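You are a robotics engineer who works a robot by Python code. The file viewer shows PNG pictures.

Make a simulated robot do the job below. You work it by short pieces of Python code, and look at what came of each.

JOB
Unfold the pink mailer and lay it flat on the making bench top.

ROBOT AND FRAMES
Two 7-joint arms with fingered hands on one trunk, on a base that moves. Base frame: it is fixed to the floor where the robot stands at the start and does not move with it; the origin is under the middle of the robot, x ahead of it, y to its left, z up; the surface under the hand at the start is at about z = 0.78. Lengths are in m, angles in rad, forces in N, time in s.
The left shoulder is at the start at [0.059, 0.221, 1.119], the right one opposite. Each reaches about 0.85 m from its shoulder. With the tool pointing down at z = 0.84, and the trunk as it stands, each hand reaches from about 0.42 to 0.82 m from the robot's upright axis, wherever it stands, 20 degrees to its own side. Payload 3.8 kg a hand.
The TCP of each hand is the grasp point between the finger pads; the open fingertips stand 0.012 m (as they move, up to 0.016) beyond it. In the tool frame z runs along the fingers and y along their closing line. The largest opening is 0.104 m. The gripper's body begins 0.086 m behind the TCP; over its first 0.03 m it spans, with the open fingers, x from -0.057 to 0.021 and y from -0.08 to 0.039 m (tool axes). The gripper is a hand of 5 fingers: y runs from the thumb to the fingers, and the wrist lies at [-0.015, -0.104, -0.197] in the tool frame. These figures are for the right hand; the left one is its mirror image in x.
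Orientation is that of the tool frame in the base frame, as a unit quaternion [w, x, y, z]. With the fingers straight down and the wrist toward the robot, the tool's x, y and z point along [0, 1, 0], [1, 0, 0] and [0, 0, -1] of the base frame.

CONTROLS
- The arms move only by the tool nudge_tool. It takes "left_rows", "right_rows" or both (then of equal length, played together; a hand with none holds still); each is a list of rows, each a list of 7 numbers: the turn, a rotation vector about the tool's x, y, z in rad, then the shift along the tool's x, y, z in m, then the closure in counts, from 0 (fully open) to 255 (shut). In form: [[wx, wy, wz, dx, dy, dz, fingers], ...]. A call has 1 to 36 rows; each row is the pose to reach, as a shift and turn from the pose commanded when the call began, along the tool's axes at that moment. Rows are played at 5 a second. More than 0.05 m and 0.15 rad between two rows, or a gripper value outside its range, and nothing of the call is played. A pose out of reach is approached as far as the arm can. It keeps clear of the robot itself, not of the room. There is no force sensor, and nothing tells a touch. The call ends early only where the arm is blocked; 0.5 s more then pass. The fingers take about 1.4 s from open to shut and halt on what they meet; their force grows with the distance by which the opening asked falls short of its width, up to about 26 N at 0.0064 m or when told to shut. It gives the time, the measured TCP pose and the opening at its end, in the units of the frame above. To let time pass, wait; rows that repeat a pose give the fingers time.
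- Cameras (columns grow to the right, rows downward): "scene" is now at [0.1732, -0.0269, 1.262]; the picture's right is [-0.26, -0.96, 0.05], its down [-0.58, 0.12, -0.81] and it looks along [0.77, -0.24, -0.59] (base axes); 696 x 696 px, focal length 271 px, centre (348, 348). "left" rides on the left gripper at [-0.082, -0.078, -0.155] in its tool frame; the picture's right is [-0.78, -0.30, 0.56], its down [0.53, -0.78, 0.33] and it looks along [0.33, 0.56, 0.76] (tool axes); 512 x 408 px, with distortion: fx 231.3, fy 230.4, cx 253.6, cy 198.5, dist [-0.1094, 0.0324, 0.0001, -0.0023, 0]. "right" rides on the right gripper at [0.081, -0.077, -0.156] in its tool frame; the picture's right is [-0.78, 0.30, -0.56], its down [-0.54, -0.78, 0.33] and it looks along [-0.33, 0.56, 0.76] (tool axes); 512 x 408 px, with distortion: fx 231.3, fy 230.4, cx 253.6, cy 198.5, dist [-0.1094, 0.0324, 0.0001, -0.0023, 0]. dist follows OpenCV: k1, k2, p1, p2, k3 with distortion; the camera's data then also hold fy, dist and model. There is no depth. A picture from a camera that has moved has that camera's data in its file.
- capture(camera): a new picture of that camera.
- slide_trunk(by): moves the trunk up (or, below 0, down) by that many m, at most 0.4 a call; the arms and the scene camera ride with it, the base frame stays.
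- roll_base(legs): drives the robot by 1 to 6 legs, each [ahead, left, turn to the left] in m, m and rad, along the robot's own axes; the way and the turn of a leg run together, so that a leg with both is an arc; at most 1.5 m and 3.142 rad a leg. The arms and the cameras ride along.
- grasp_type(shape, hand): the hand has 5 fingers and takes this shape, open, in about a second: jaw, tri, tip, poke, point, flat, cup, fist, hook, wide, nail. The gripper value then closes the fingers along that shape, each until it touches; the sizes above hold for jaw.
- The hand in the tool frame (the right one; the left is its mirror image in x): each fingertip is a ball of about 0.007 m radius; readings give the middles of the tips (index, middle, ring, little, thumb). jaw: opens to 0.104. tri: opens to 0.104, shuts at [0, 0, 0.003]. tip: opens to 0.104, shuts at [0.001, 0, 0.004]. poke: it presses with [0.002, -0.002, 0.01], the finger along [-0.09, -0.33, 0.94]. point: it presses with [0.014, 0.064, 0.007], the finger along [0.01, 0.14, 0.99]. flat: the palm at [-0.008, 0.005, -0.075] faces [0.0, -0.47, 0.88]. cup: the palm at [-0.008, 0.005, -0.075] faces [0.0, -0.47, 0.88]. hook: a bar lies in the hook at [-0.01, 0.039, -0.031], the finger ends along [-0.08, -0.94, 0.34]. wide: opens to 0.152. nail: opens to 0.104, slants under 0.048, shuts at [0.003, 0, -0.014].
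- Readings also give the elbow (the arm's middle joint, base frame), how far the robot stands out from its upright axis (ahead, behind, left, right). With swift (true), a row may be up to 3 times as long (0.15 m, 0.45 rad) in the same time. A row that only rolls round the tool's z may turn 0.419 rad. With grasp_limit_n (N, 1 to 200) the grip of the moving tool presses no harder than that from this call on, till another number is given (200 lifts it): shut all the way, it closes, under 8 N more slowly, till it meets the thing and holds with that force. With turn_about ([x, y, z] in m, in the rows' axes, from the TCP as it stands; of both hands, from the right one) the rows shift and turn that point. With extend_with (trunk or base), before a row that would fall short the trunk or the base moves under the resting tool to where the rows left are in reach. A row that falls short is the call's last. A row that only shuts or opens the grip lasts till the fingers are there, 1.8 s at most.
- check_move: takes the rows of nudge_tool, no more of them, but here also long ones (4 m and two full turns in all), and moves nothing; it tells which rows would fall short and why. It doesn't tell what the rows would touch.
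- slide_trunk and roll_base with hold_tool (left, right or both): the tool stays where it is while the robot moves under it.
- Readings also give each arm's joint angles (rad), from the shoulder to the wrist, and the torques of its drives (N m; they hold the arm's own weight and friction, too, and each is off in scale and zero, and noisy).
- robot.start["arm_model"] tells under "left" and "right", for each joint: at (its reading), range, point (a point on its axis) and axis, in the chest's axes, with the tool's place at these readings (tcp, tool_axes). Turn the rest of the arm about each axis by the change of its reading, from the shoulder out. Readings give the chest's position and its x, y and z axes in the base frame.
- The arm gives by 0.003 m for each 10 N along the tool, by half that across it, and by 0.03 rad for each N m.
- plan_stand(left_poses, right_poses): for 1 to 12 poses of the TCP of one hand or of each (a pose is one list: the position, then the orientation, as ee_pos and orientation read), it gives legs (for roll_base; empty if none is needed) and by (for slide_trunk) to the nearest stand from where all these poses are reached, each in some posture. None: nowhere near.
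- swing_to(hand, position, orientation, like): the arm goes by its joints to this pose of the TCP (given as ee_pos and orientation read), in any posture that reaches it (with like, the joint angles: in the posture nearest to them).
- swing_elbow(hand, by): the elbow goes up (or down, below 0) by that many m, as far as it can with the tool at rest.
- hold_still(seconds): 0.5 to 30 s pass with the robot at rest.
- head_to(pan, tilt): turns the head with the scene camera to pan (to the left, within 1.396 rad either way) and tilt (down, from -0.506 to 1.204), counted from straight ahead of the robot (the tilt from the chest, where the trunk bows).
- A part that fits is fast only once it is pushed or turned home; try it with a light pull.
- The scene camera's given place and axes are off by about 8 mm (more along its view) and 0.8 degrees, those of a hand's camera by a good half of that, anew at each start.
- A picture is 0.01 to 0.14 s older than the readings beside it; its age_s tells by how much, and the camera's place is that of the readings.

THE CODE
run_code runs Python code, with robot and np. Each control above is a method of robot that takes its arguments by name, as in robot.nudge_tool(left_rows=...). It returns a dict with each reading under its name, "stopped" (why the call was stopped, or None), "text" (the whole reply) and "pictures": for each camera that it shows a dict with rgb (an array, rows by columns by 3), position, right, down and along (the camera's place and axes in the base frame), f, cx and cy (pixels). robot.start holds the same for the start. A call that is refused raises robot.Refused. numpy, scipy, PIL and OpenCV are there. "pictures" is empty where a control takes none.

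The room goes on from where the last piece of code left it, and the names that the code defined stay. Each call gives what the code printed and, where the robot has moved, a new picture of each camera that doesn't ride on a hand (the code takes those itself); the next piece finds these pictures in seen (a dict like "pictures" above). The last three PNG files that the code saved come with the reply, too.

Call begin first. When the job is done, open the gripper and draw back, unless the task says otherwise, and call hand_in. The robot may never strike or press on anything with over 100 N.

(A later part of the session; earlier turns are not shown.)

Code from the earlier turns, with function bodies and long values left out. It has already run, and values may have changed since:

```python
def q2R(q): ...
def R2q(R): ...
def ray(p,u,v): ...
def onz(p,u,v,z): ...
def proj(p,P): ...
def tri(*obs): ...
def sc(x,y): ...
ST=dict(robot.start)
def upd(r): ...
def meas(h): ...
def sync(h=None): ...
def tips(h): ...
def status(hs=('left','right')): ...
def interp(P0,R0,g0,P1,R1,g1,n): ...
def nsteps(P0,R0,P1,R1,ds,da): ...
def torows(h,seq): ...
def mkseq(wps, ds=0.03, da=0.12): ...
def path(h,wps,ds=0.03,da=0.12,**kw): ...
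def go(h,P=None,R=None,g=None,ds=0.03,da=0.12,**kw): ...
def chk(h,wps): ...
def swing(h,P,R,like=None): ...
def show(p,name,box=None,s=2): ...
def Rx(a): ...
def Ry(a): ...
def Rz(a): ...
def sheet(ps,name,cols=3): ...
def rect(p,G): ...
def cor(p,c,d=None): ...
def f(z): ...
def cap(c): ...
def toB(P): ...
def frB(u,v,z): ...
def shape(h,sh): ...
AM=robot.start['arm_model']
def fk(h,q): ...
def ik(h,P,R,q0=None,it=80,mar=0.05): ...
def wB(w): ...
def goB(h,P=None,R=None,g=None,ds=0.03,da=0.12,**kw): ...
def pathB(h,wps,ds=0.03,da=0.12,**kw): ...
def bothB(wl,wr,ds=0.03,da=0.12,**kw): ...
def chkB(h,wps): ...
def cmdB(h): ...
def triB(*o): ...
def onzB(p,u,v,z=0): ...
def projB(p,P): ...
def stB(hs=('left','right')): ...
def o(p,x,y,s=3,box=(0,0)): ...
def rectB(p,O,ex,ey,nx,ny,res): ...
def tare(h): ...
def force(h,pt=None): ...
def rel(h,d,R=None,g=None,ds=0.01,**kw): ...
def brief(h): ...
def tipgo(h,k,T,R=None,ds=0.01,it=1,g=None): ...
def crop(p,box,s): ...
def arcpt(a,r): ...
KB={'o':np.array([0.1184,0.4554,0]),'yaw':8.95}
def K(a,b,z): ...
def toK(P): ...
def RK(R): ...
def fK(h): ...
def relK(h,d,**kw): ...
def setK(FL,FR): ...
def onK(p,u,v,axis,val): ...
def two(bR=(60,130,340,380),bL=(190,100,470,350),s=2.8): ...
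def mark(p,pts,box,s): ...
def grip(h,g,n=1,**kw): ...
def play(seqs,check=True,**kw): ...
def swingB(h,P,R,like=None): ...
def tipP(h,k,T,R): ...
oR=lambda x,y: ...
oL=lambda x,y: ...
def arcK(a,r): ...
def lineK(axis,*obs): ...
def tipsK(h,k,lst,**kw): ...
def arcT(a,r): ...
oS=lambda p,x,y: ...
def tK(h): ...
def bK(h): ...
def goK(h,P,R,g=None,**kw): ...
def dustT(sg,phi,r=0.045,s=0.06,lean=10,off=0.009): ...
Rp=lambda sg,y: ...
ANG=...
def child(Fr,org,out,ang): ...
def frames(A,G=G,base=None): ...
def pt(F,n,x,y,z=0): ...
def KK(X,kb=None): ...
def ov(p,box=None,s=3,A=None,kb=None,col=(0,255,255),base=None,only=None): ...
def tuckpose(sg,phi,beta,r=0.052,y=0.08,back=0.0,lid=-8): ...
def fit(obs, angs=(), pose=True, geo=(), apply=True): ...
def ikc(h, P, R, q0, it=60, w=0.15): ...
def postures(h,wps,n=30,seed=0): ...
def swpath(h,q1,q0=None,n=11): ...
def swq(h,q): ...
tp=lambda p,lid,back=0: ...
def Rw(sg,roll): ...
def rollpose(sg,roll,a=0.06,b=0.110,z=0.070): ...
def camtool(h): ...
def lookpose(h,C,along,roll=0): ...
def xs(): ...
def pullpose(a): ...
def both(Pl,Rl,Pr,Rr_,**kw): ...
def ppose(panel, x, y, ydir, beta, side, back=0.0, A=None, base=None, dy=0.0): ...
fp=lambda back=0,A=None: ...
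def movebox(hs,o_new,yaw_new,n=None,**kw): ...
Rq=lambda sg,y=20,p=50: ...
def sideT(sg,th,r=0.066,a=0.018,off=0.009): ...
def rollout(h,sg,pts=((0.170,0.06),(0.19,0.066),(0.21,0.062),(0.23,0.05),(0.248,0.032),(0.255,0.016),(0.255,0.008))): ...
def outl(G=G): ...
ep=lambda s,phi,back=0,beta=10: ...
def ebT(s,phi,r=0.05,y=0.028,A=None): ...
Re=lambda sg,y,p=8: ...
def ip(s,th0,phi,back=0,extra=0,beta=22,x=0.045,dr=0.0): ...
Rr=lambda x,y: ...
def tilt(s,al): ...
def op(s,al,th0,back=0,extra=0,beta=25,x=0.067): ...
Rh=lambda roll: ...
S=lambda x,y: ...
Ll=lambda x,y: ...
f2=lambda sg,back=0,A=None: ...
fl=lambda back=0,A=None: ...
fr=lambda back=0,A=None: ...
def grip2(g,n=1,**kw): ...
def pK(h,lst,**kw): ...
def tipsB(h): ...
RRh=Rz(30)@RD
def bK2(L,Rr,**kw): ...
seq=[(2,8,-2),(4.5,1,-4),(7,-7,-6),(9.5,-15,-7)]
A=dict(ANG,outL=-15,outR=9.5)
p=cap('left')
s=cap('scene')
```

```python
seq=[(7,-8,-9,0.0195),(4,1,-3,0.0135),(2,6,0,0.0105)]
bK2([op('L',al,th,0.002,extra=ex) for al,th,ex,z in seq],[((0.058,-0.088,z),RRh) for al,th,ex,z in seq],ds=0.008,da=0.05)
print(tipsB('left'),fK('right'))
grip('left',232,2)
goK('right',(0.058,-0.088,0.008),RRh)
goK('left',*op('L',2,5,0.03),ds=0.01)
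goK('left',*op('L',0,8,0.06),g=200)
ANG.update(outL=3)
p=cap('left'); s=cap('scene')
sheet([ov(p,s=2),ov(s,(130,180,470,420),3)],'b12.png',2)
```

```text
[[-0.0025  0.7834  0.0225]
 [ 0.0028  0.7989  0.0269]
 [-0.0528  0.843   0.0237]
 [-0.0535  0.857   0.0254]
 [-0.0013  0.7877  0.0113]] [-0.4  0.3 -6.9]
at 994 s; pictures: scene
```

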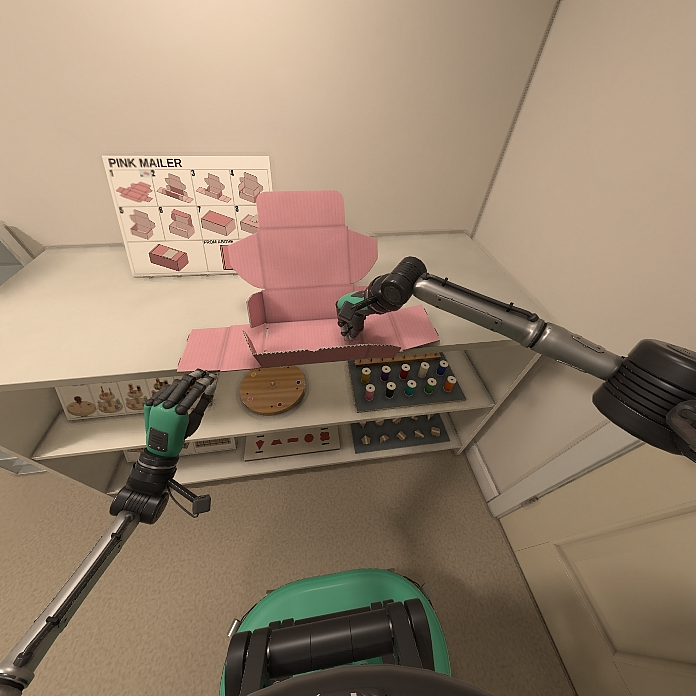

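View /workdir/runs/start0/b12.png

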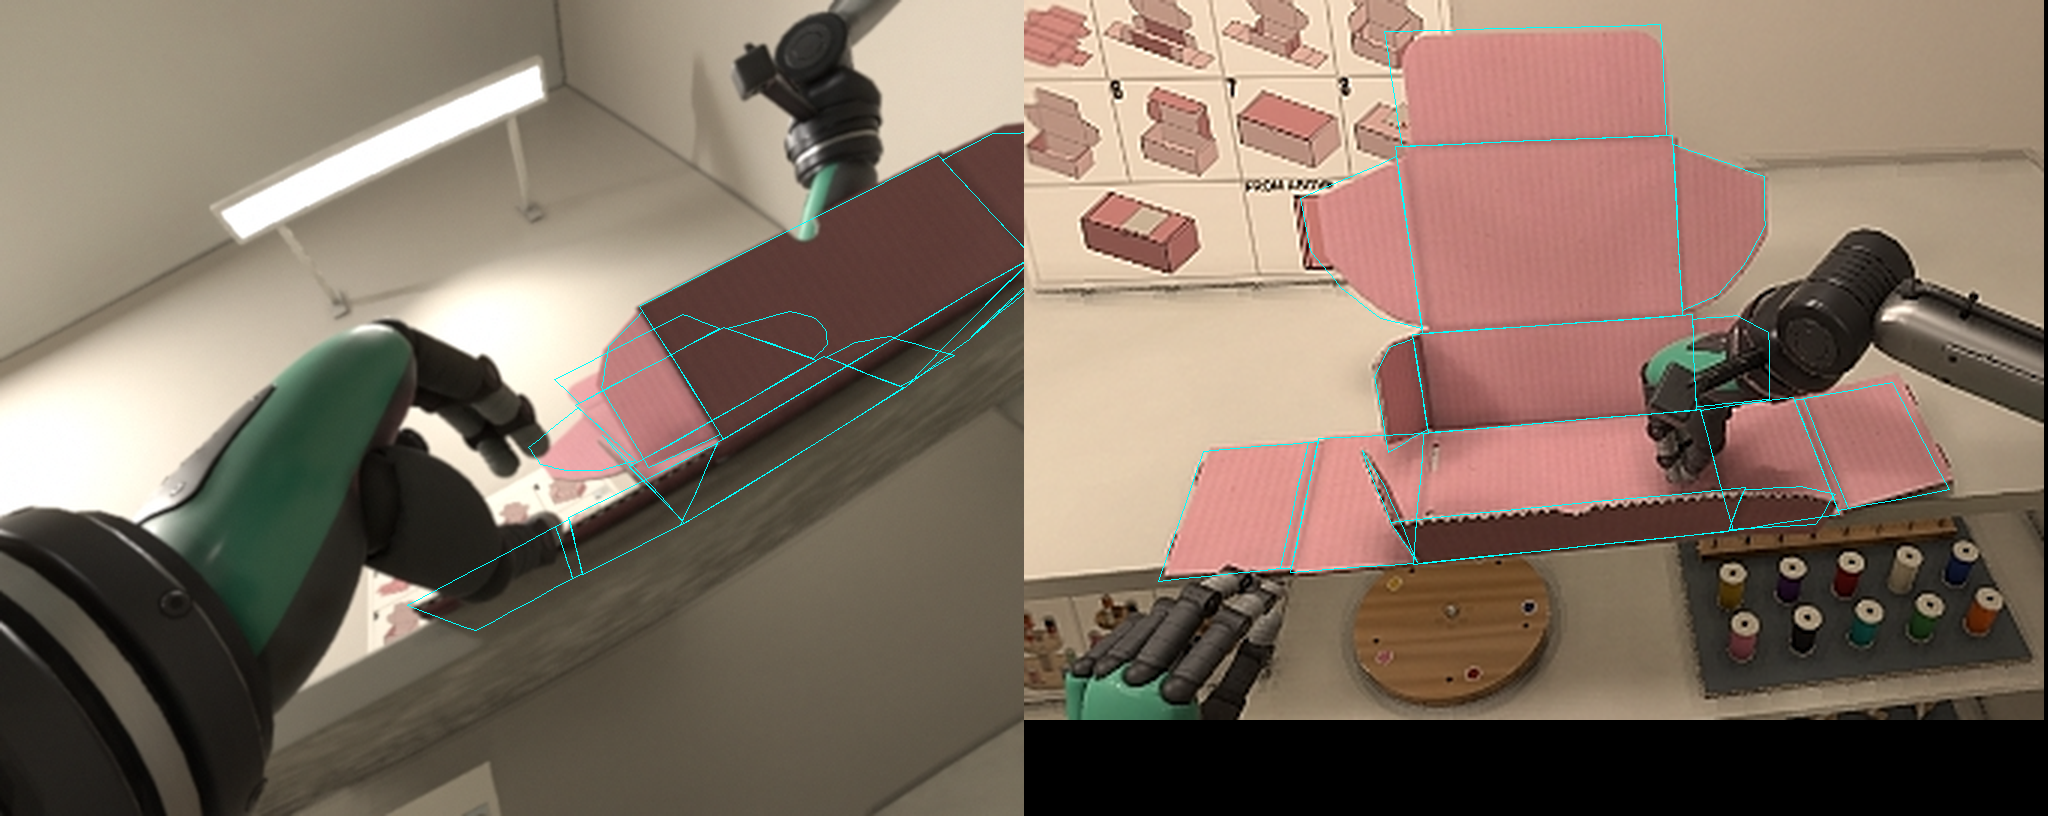

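```python
KB['o']=np.array([-0.018,0.610,0]); ANG.update(back=61.5,outL=3.5,spL=-1,inL=-1,front=70)
for ph in (68,30,0,-22):
    P,R=ep('L',ph); print(ph,np.round(P,3),np.round(R.T,2).tolist(),'wrist',np.round(P+R@np.array([0.015,-0.104,-0.197]),3),'cam',np.round(P+R@np.array([-0.082,-0.078,-0.155]),3))
P0,R0=cmdB('left'); print(np.round(toK(P0),3),np.round(R0.T,2))
P1,R1=ep('L',68,0.07)
W=[(P0+np.array([-0.02,0,0.12]),R0),(K(*P1),RK(R1))]+[(K(*P),RK(R)) for P,R in [ep('L',ph) for ph in (68,45,20,0,-22)]]
print(chkB('left',W))
```

```text
68 [0.014 0.123 0.068] [[0.92, 0.37, 0.15], [0.35, -0.93, 0.13], [0.19, -0.07, -0.98]] wrist [-0.046  0.237  0.25 ] cam [-0.118  0.175  0.197]
30 [0.    0.141 0.063] [[0.52, 0.85, 0.01], [0.81, -0.5, 0.3], [0.26, -0.15, -0.96]] wrist [-0.127  0.236  0.22 ] cam [-0.146  0.134  0.187]
0 [-0.016  0.147  0.057] [[0.06, 0.98, -0.16], [0.94, 0.0, 0.34], [0.34, -0.17, -0.93]] wrist [-0.18   0.196  0.201] cam [-0.147  0.093  0.187]
-22 [-0.029  0.145  0.052] [[-0.29, 0.91, -0.29], [0.87, 0.37, 0.32], [0.4, -0.16, -0.9]] wrist [-0.203  0.152  0.193] cam [-0.135  0.066  0.191]
[-0.034  0.208  0.016] [[ 0.41  0.9   0.13]
 [ 0.   -0.14  0.99]
 [ 0.91 -0.4  -0.06]]
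left hand would fall short: row 6, 7 (row 6: joint 5, 7 at its end (1 is at the shoulder); short by 0.009 m and 0.262 rad; another posture of the arm reaches the last pose; with extend_with the robot looks for a place from which the rows are in reach)
at 994 s; pictures: scene
```

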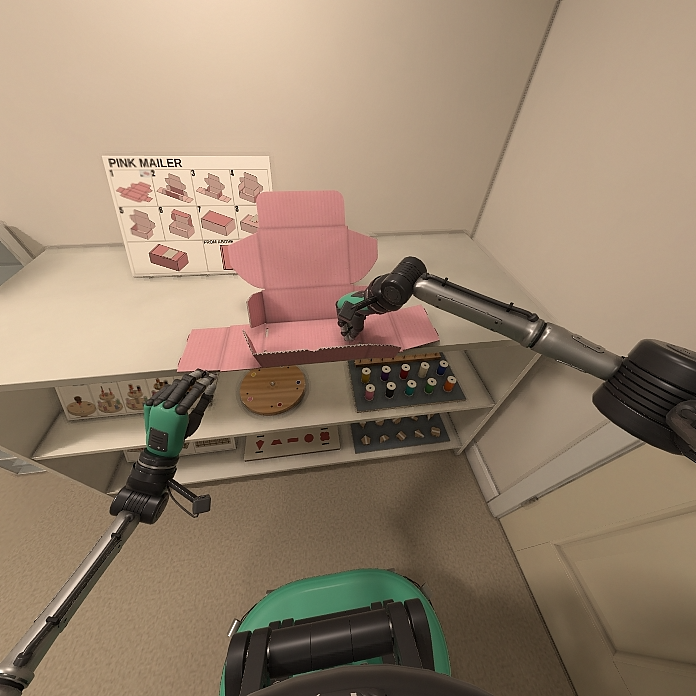

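```python
print(np.round(AM['left']['range'],2).tolist(),ST['left_joint angles'])
for beta in (10,25,40):
    W=[(K(*P),RK(R)) for P,R in [ep('L',68,0.06,beta)]+[ep('L',ph,0,beta) for ph in (68,45,20,0,-12,-24)]]
    print('beta',beta); out=postures('left',W,n=20)
    print(chkB('left',[(P0+np.array([-0.02,0,0.12]),R0)]+W))
```

```text
[[-1.15, 2.97], [-0.4, 2.57], [-2.57, 2.57], [0.03, 2.51], [-2.86, 2.86], [-2.01, 2.01], [-3.0, 3.0]] [0.012, 0.478, -0.243, 1.491, 0.124, 0.983, 0.206]
beta 10
0.28 0.0 [ 0.85  0.56 -0.4   1.81  1.16 -1.43 -0.59] [ 0.2   0.26 -0.4   2.24 -0.33 -1.31  0.98]
0.28 0.0 [ 1.5   0.99 -1.31  1.81  1.64 -0.88 -0.49] [ 0.77  0.85 -1.01  2.24 -0.03 -1.44  1.67]
0.09 0.0 [-0.65  2.44  0.56  1.81 -0.39  0.35  2.03] [-1.06  2.42  0.77  2.24  0.34 -1.31  2.48]
-9.05 0.1817 [ 0.9   0.65 -0.49  1.81 -1.91  1.35  2.59] [-0.14 -0.37 -0.12  2.37 -2.83  0.98  2.97]
-9.05 0.1817 [ 2.02  0.97 -1.94  1.81 -1.21  0.63  2.58] [-0.14 -0.37 -0.12  2.37 -2.83  0.98  2.97]
left hand would fall short: row 6, 7, 8 (row 6: joint 5, 7 at its end (1 is at the shoulder); short by 0.009 m and 0.262 rad; another posture of the arm reaches the last pose; with extend_with the robot looks for a place from which the rows are in reach)
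beta 25
0.25 0.0 [ 0.92  0.27 -0.16  1.51  1.1  -1.75 -0.69] [ 0.02  0.18 -0.21  2.27 -0.12 -0.99  0.9 ]
0.25 0.0 [ 1.18  0.72 -0.79  1.51  1.64 -1.31 -0.6 ] [ 0.19  0.64 -0.45  2.27 -0.13 -1.05  1.42]
0.06 0.0 [-0.84  2.46  0.7   1.51 -0.23  0.72  1.98] [-1.09  2.27  0.69  2.27 -0.02 -1.14  2.7 ]
-3.98 0.0802 [ 1.16  0.71 -0.76  1.51 -1.53  1.33  2.54] [-0.05 -0.37  0.06  2.29 -2.83  0.93  2.97]
-8.48 0.1703 [ 1.83  0.87 -1.74  1.51 -0.92  0.91  2.37] [-0.05 -0.37  0.06  2.29 -2.83  0.93  2.97]
every row is in reach
beta 40
0.29 0.0 [ 1.23  0.52 -0.68  1.12  1.68 -1.56 -0.68] [-0.05  0.38 -0.17  2.22  0.09 -0.66  1.1 ]
0.29 0.0 [ 1.71  0.7  -1.62  1.12 -0.74  1.21  2.28] [ 0.85  1.18 -1.28  2.22 -0.38 -0.82  2.44]
-14.83 0.2972 [ 2.04 -0.37  2.24  1.12 -1.39 -1.72 -1.72] [ 2.36 -0.37  2.54  2.48  0.08 -1.49 -1.82]
every row is in reach
at 994 s; pictures: scene
```

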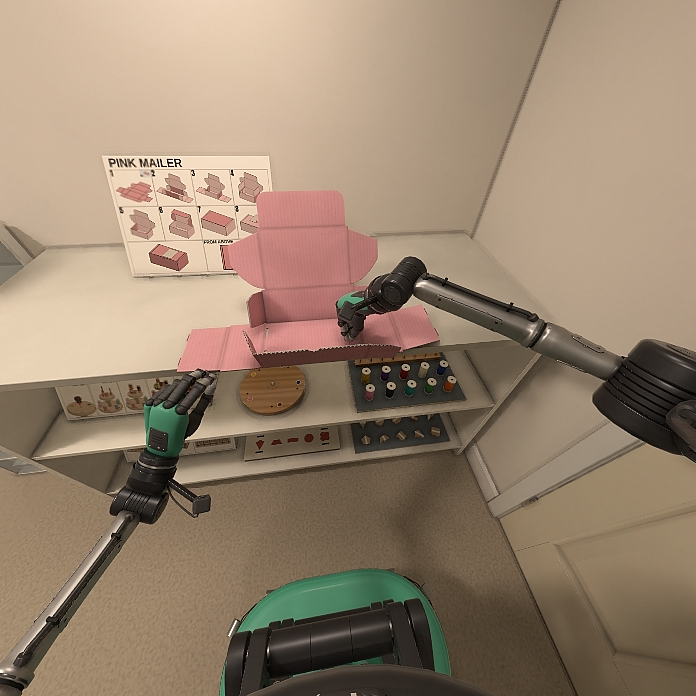

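```python
P1,R1=ep('L',69,0.07,25)
pathB('left',[(P0+np.array([-0.02,0,0.12]),R0,170),(K(*P1),RK(R1),170)]) if False else None
goB('left',P0+np.array([-0.02,0,0.12]),R0,175)
goK('left',*ep('L',69,0.07,25))
goK('left',*ep('L',69,0.035,25))
print(ST['left_joint angles'])
p=cap('left'); s=cap('scene')
sheet([ov(p,s=2),ov(s,(130,180,470,420),3)],'b13.png',2)
```

```text
[1.772, 0.845, -1.731, 1.477, -0.92, 0.88, 2.328]
at 1000 s; pictures: scene
```

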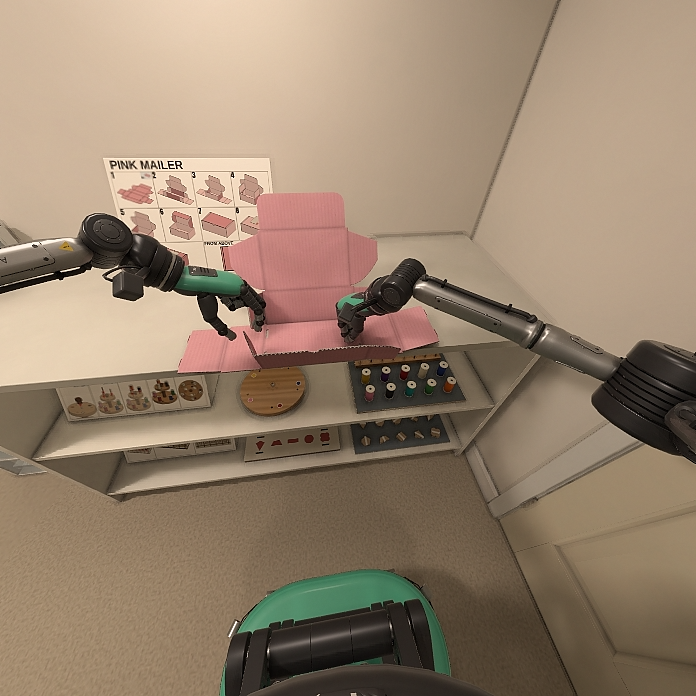

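View /workdir/runs/start0/b13.png

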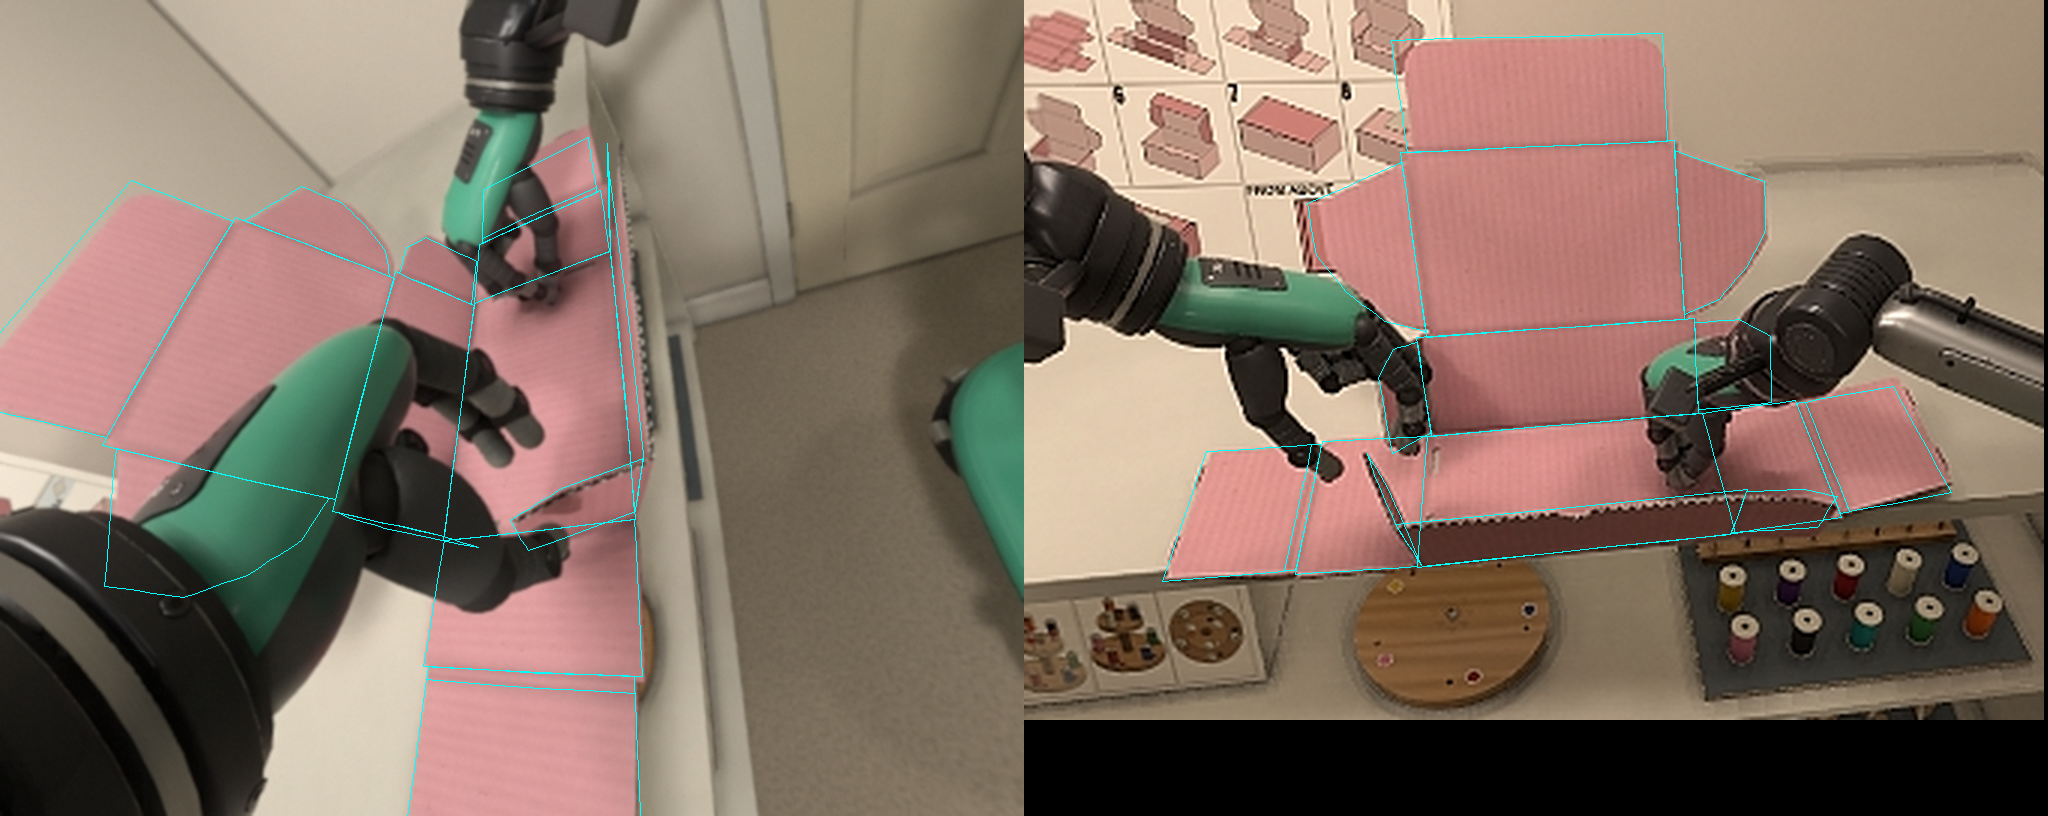

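```python
W=[(K(*P),RK(R)) for P,R in [ep('L',ph,0,25) for ph in (69,55,40,25,10,-5,-15,-23)]]
t=chkB('left',W); print(t)
if 'every' in t:
    goK('left',*ep('L',69,0,25),ds=0.015)
    grip('left',255,2,grasp_limit_n=15)
    pK('left',[ep('L',ph,0,25) for ph in (55,40,25,10,-5,-15,-23)],ds=0.012,da=0.08)
    print(ST['left_joint angles'])
    p=cap('left'); s=cap('scene'); A=dict(ANG,efL=-23)
    sheet([ov(p,s=2,A=A),ov(s,(130,180,470,420),3,A=A)],'b14.png',2)
```

```text
every row is in reach
[1.752, 1.044, -2.121, 2.262, -0.056, -1.101, 2.445]
at 1009 s; pictures: scene
```

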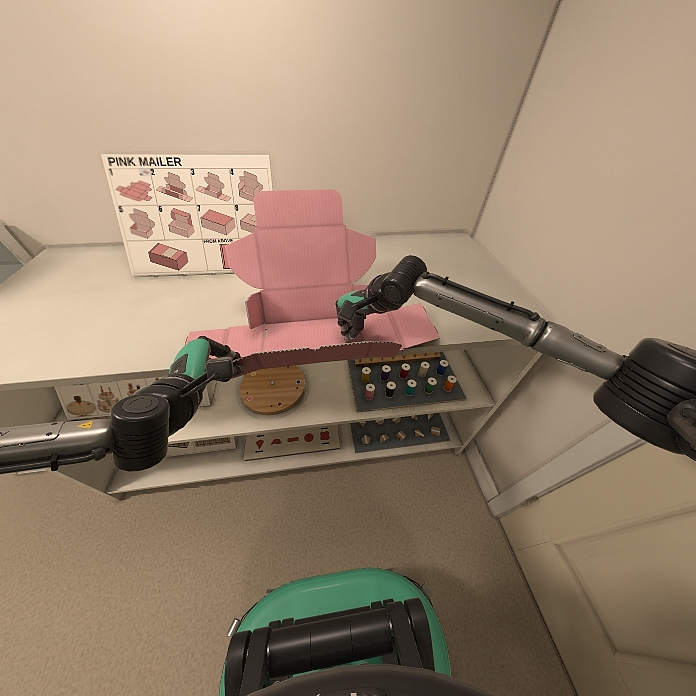

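View /workdir/runs/start0/b14.png

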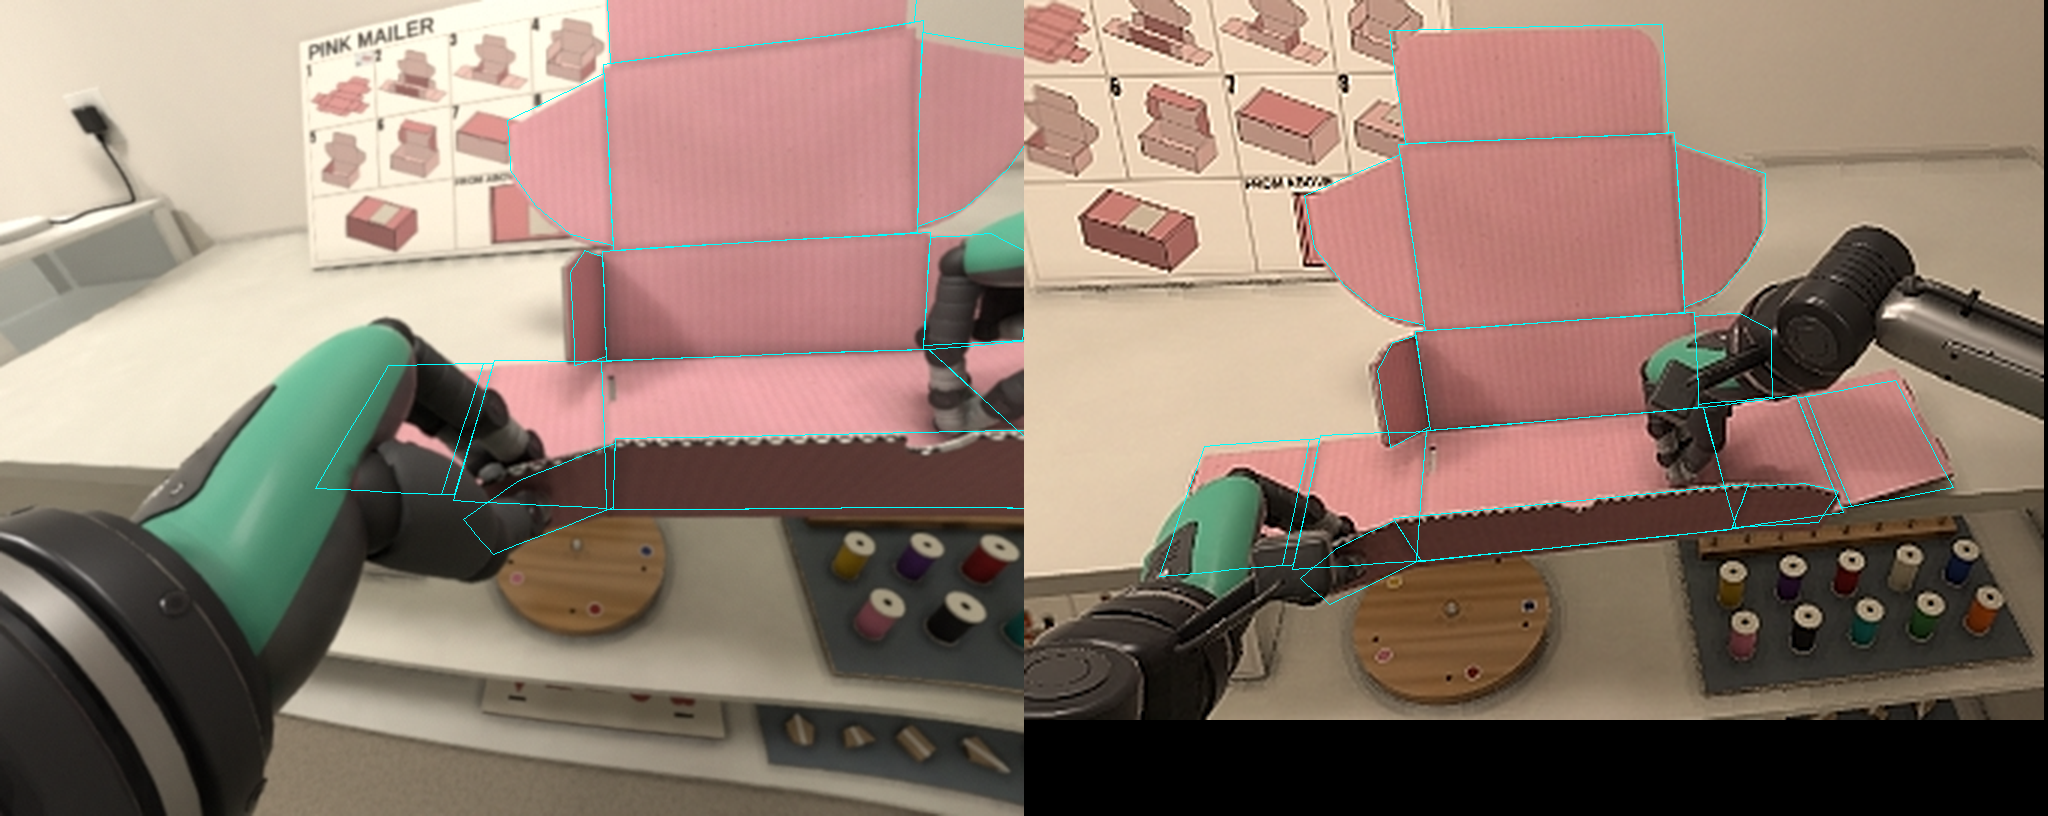

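```python
pK('left',[ep('L',ph,0,25) for ph in (-12,-2)],ds=0.012,da=0.08)
grip('left',185,2)
goK('left',*ep('L',-2,0.05,25))
ANG.update(efL=-2)
p=cap('left'); s=cap('scene')
sheet([ov(p,s=2),ov(s,(130,180,470,420),3)],'b15.png',2)
print(ST['left_joint angles'])
```

```text
[1.953, 1.302, -2.136, 2.285, 0.192, -0.627, 1.913]
at 1012 s; pictures: scene
```

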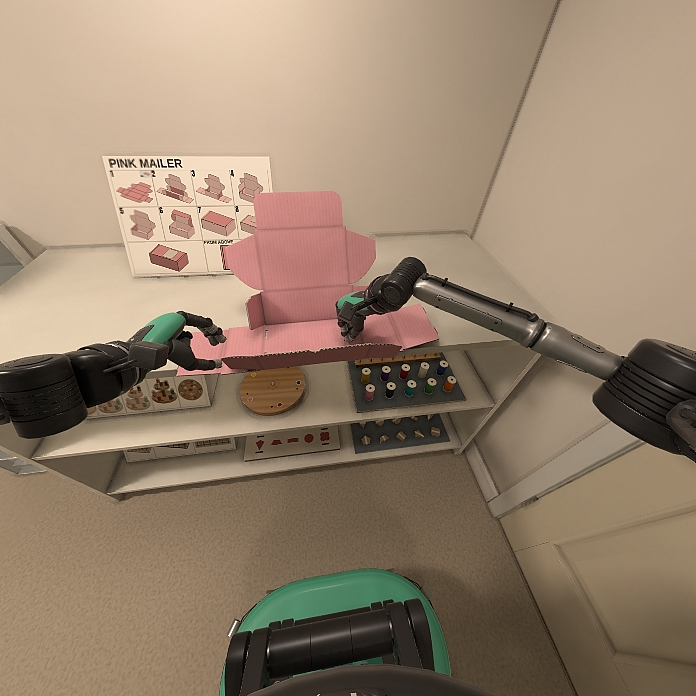

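View /workdir/runs/start0/b15.png

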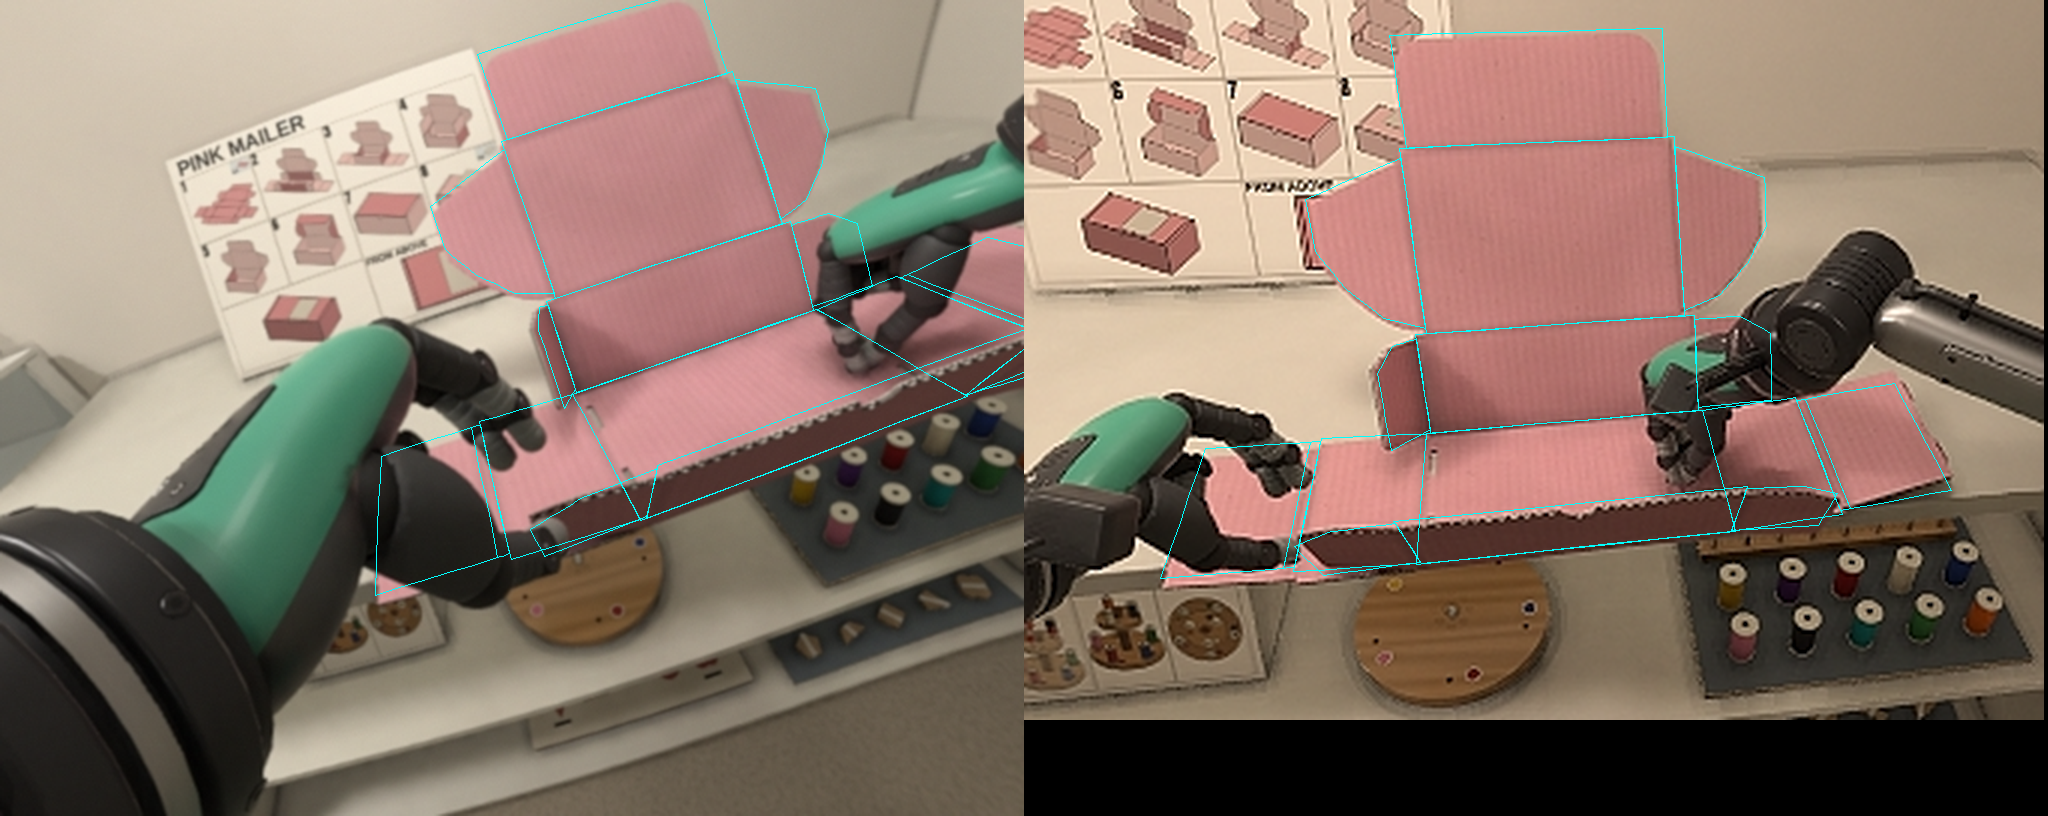

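```python
ANG.update(efL=2,front=68.5); KB['yaw']=1.5
def wk(PR,kb=None):
    P,R=PR; kb=kb or KB
    return (kb['o']+Rz(kb['yaw'])@np.array(P),Rz(kb['yaw'])@R)
kb2=dict(o=np.array([-0.018,0.47,0]),yaw=0)
for h,f in (('left',fl),('right',fr)):
    P,R=f(); sx=-1 if h=='left' else 1
    print(h,np.round(P,3),'wrist',np.round(P+R@np.array([-0.015*sx,-0.104,-0.197]),3),'cam',np.round(P+R@np.array([0.082*sx,-0.078,-0.155]),3))
    Pc,Rc=cmdB(h)
    W=[(Pc+np.array([0,0,0.13 if h=='right' else 0.02]),Rc),wk(f(0.07)),wk(f()),wk(f(),kb2),wk(f(0.06),kb2)]
    print(chkB(h,W))
    postures(h,W[1:],n=12)
```

```text
left [-0.019  0.04   0.06 ] wrist [-0.183  0.115  0.192] cam [-0.155  0.01   0.192]
every row is in reach
0.2 0.0 [ 0.35  0.24 -0.43  2.31  0.01 -1.32  0.65] [ 0.6   0.06 -0.82  2.02 -0.23 -1.36  0.92]
0.2 0.0 [ 1.31  0.93 -1.38  2.31  0.26 -1.19  1.61] [ 1.17  0.39 -1.3   2.02  0.1  -1.4   1.52]
-11.01 0.2208 [-0.92  2.39  0.85  2.31  0.32 -1.02  2.22] [-1.12  2.54  1.17  2.09  0.42 -1.25  2.18]
right [-0.019 -0.08   0.06 ] wrist [-0.18  -0.174  0.184] cam [-0.156 -0.068  0.194]
every row is in reach
0.2 0.0 [ 0.82  1.16 -0.88  2.31  0.42 -0.81  1.34] [ 0.67  1.6  -0.8   2.21  0.57 -0.33  1.37]
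0.2 0.0 [ 0.25  0.42 -0.16  2.31  0.45 -1.14  0.53] [ 0.02  0.79  0.19  2.21  0.92 -0.88  0.41]
-0.18 0.0041 [ 0.44  0.9  -0.45  2.31 -2.67  0.94 -2.14] [-0.24  1.43  0.18  2.21 -2.37  0.42 -2.09]
-1.07 0.022 [ 1.01  1.2  -1.07  2.31 -2.75  0.78 -1.7 ] [ 0.5   1.61 -0.64  2.21 -2.59  0.32 -1.75]
at 1012 s; pictures: scene
```

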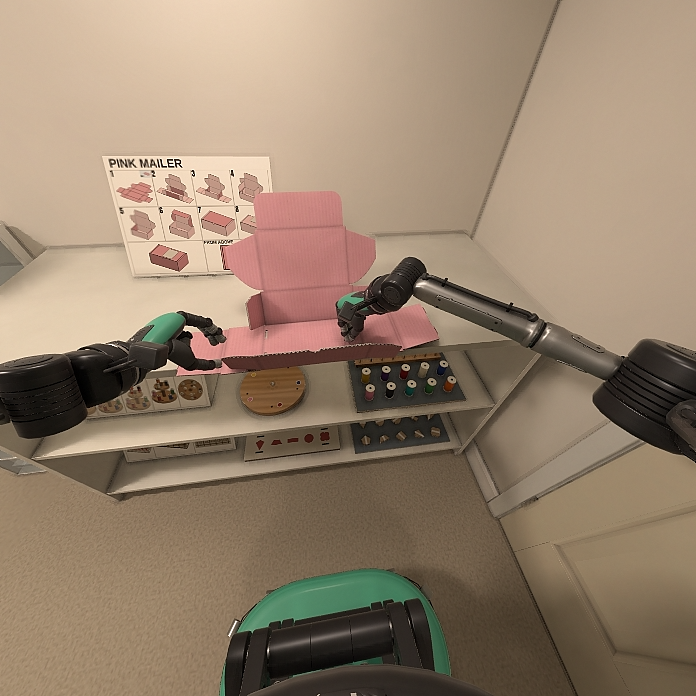

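```python
fl=lambda back=0,A=None: ppose('front',0.062,-0.06,1,72,-1,back,A,dy=0.002)
def elb(): return {h:np.round(toB(np.array(ST[h+'_elbow'])),3) for h in ('left','right')}
goK('right',(0.058,-0.088,0.03),RRh,ds=0.01)
goK('right',(0.04,-0.088,0.135),RRh)
goK('right',*fr(0.07),g=175)
print(elb(),ST['right_joint angles'])
goK('left',*fl(0.07),g=175)
print(elb())
```

```text
{'left': array([-0.404,  1.116,  0.329]), 'right': array([-0.41 ,  0.138,  0.238])} [0.885, 1.18, -0.942, 2.316, 0.412, -0.796, 1.384]
{'left': array([-0.317,  1.064,  0.352]), 'right': array([-0.41 ,  0.139,  0.237])}
at 1017 s; pictures: scene
```

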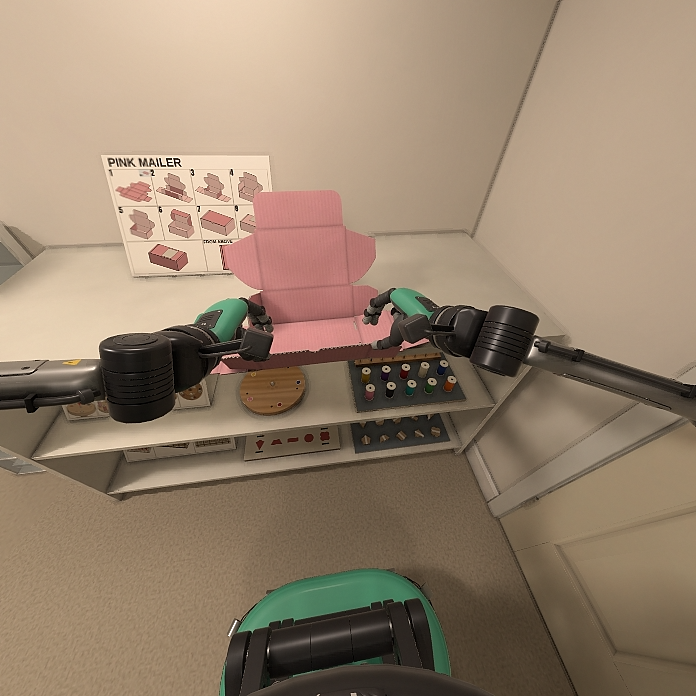

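```python
upd(robot.swing_elbow(hand='right',by=-0.12)); upd(robot.swing_elbow(hand='left',by=-0.12))
print(elb(),ST['right_joint angles'],ST['left_joint angles'])
both(*fl(0.035),*fr(0.035))
pl=cap('left'); pr=cap('right')
sheet([ov(pl,s=2),ov(pr,s=2)],'b16.png',2)
```

```text
{'left': array([-0.349,  1.069,  0.231]), 'right': array([-0.443,  0.199,  0.124])} [0.377, 0.798, -0.356, 2.316, 0.485, -0.988, 0.89] [1.157, 0.986, -1.223, 2.332, 0.276, -1.145, 1.524]
at 1022 s; pictures: scene
```

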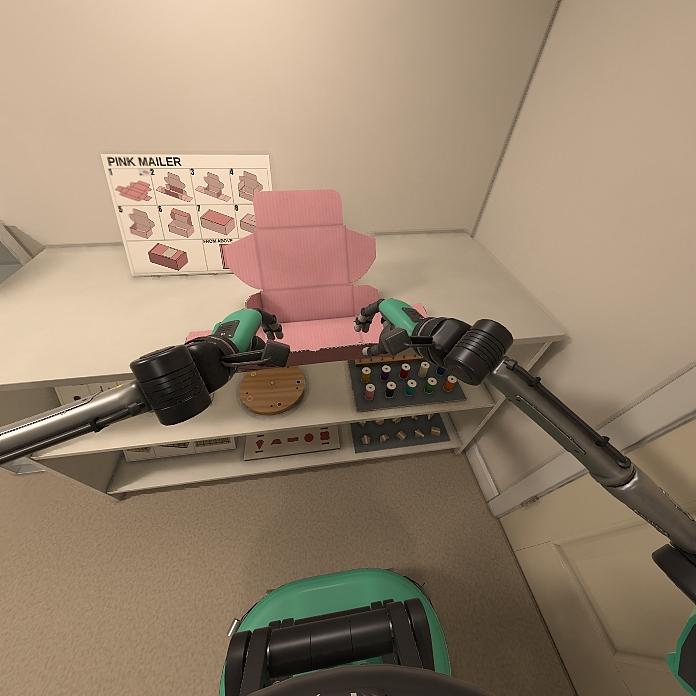

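View /workdir/runs/start0/b16.png

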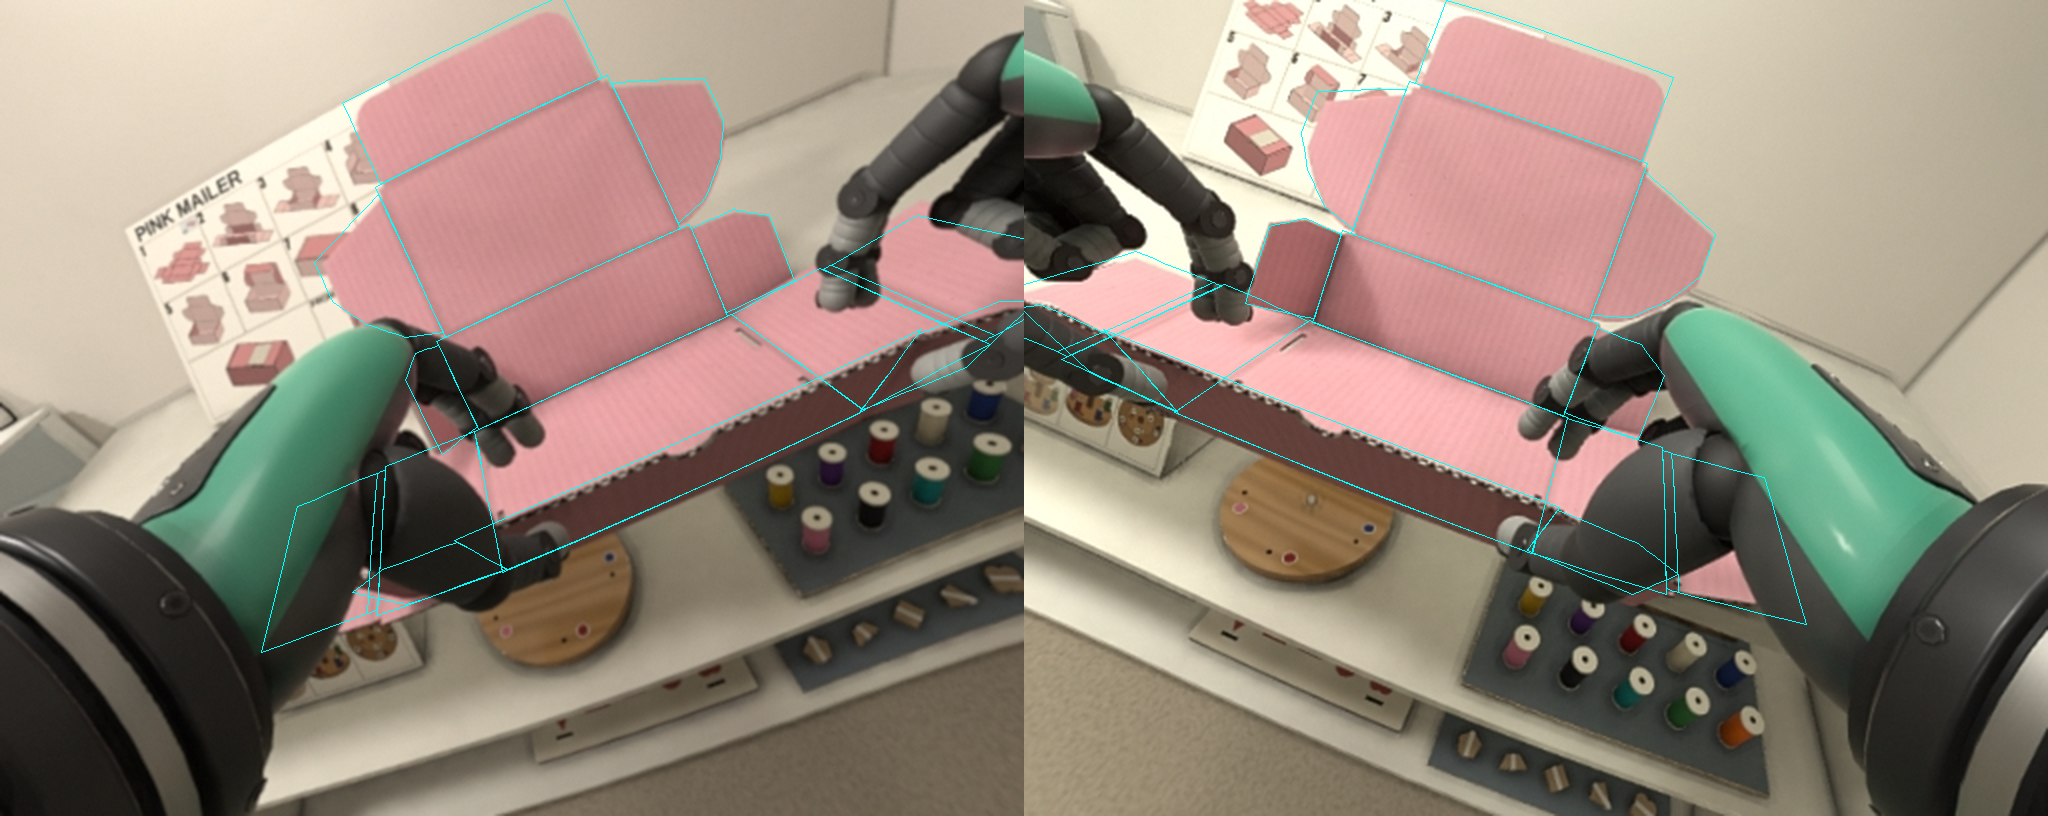

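```python
both(*fl(0),*fr(0),ds=0.015)
grip2(255,2,grasp_limit_n=15)
movebox(['left','right'],(-0.016,0.54),0.7)
print(elb(),ST['stands out'])
if elb()['right'][1]>0.17:
    movebox(['left','right'],(-0.014,0.47),0)
    print(elb(),ST['stands out'])
pl=cap('left'); pr=cap('right')
sheet([ov(pl,s=2),ov(pr,s=2)],'b17.png',2)
```

```text
{'left': array([-0.303,  0.985,  0.178]), 'right': array([-0.466,  0.183,  0.131])} [0.575, 0.334, 0.427, 0.515]
{'left': array([-0.277,  0.925,  0.169]), 'right': array([-0.485,  0.145,  0.185])} [0.576, 0.334, 0.364, 0.556]
at 1028 s; pictures: scene
```

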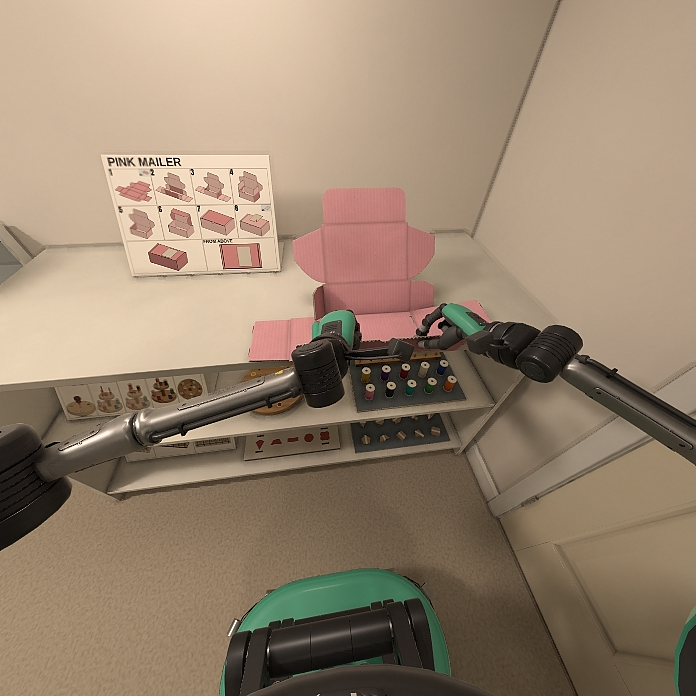

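View /workdir/runs/start0/b17.png

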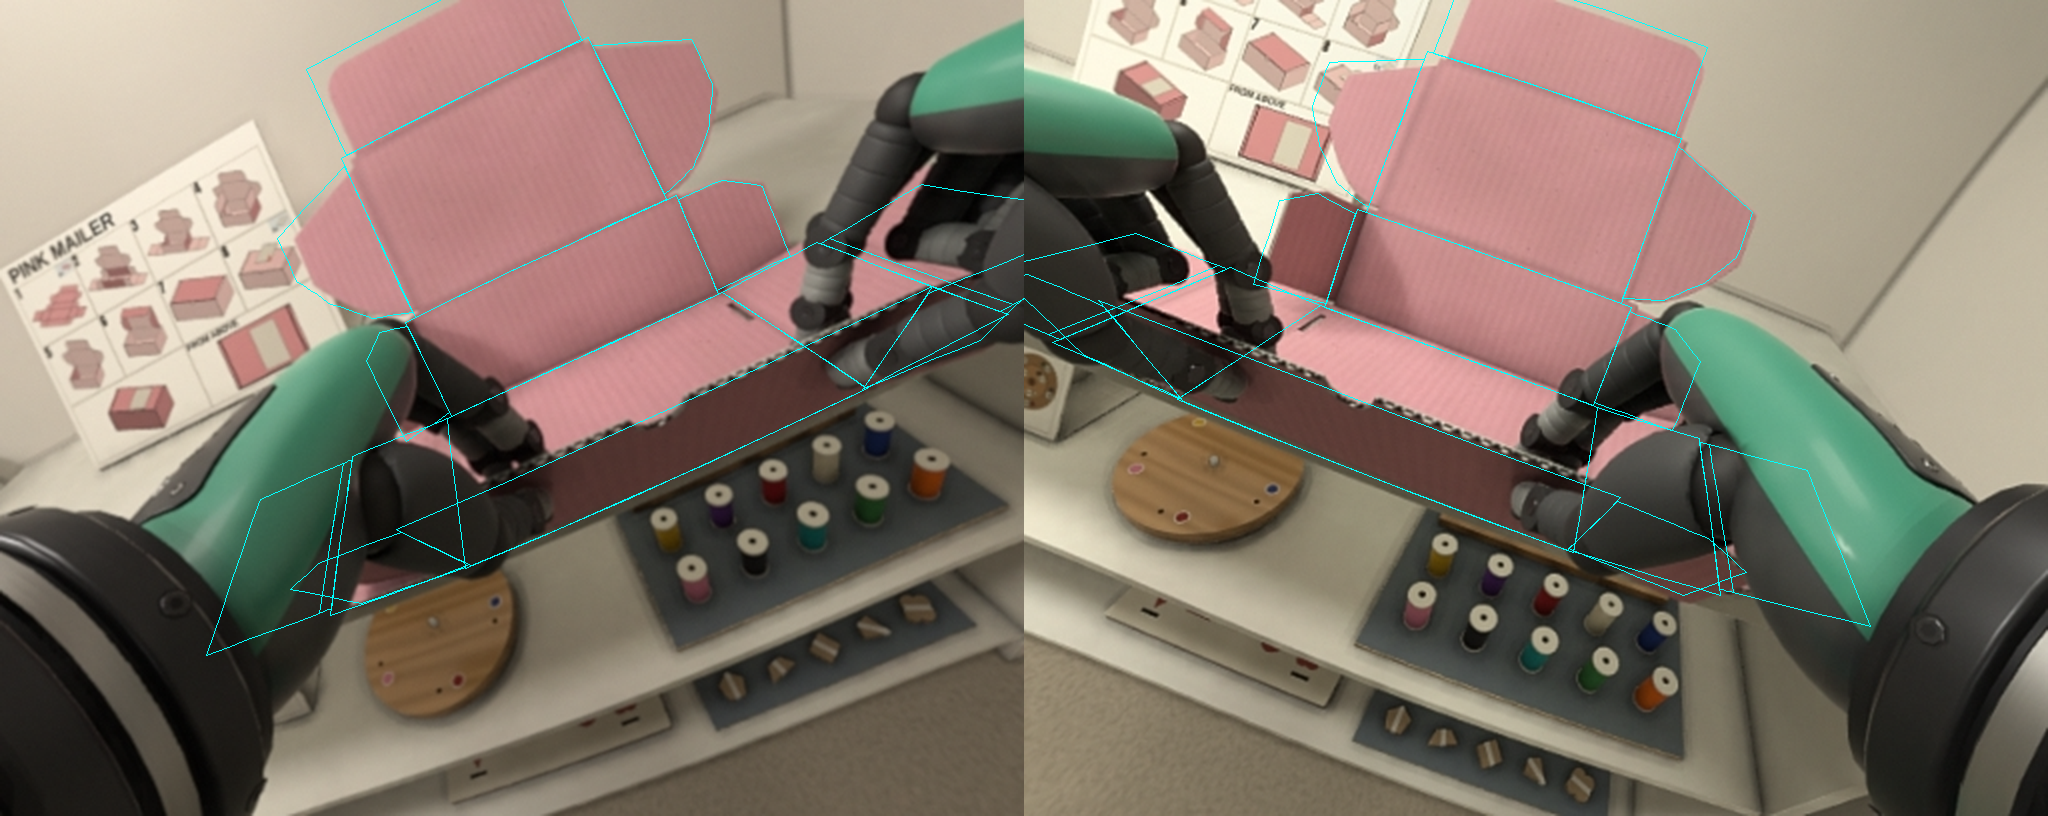

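```python
grip('left',180,2)
goK('left',*fl(0.07))
goK('left',(0.0,0.13,0.17),Re(1,30,8))
shape('left','point')
print(np.round(ST['left_fingertips'],3).tolist())
ANG.update(ebL=70)
T=ebT('L',84); print(np.round(T,3))
RE=Re(1,35,8)
print(chkB('left',[(tipP('left',0,K(*t),RK(RE)),RK(RE)) for t in [T+[0,0,0.09],T,ebT('L',40),ebT('L',-8)]]))
tipsK('left',0,[(T+[0,0,0.075],RE)])
pl=cap('left'); s=cap('scene')
sheet([ov(pl,s=2),ov(s,(220,170,560,410),3)],'b18.png',2)
```

```text
point 0.0959 [[-0.0138, 0.0641, -0.0017], [0.0105, -0.0086, -0.0516], [0.0252, -0.0093, -0.0601], [0.0368, -0.0103, -0.0617], [-0.0193, 0.0339, -0.0274]]
[[-0.014, 0.064, -0.002], [0.01, -0.009, -0.052], [0.025, -0.009, -0.06], [0.037, -0.01, -0.062], [-0.019, 0.034, -0.027]]
[0.108 0.107 0.05 ]
every row is in reach
at 1035 s; pictures: scene
```

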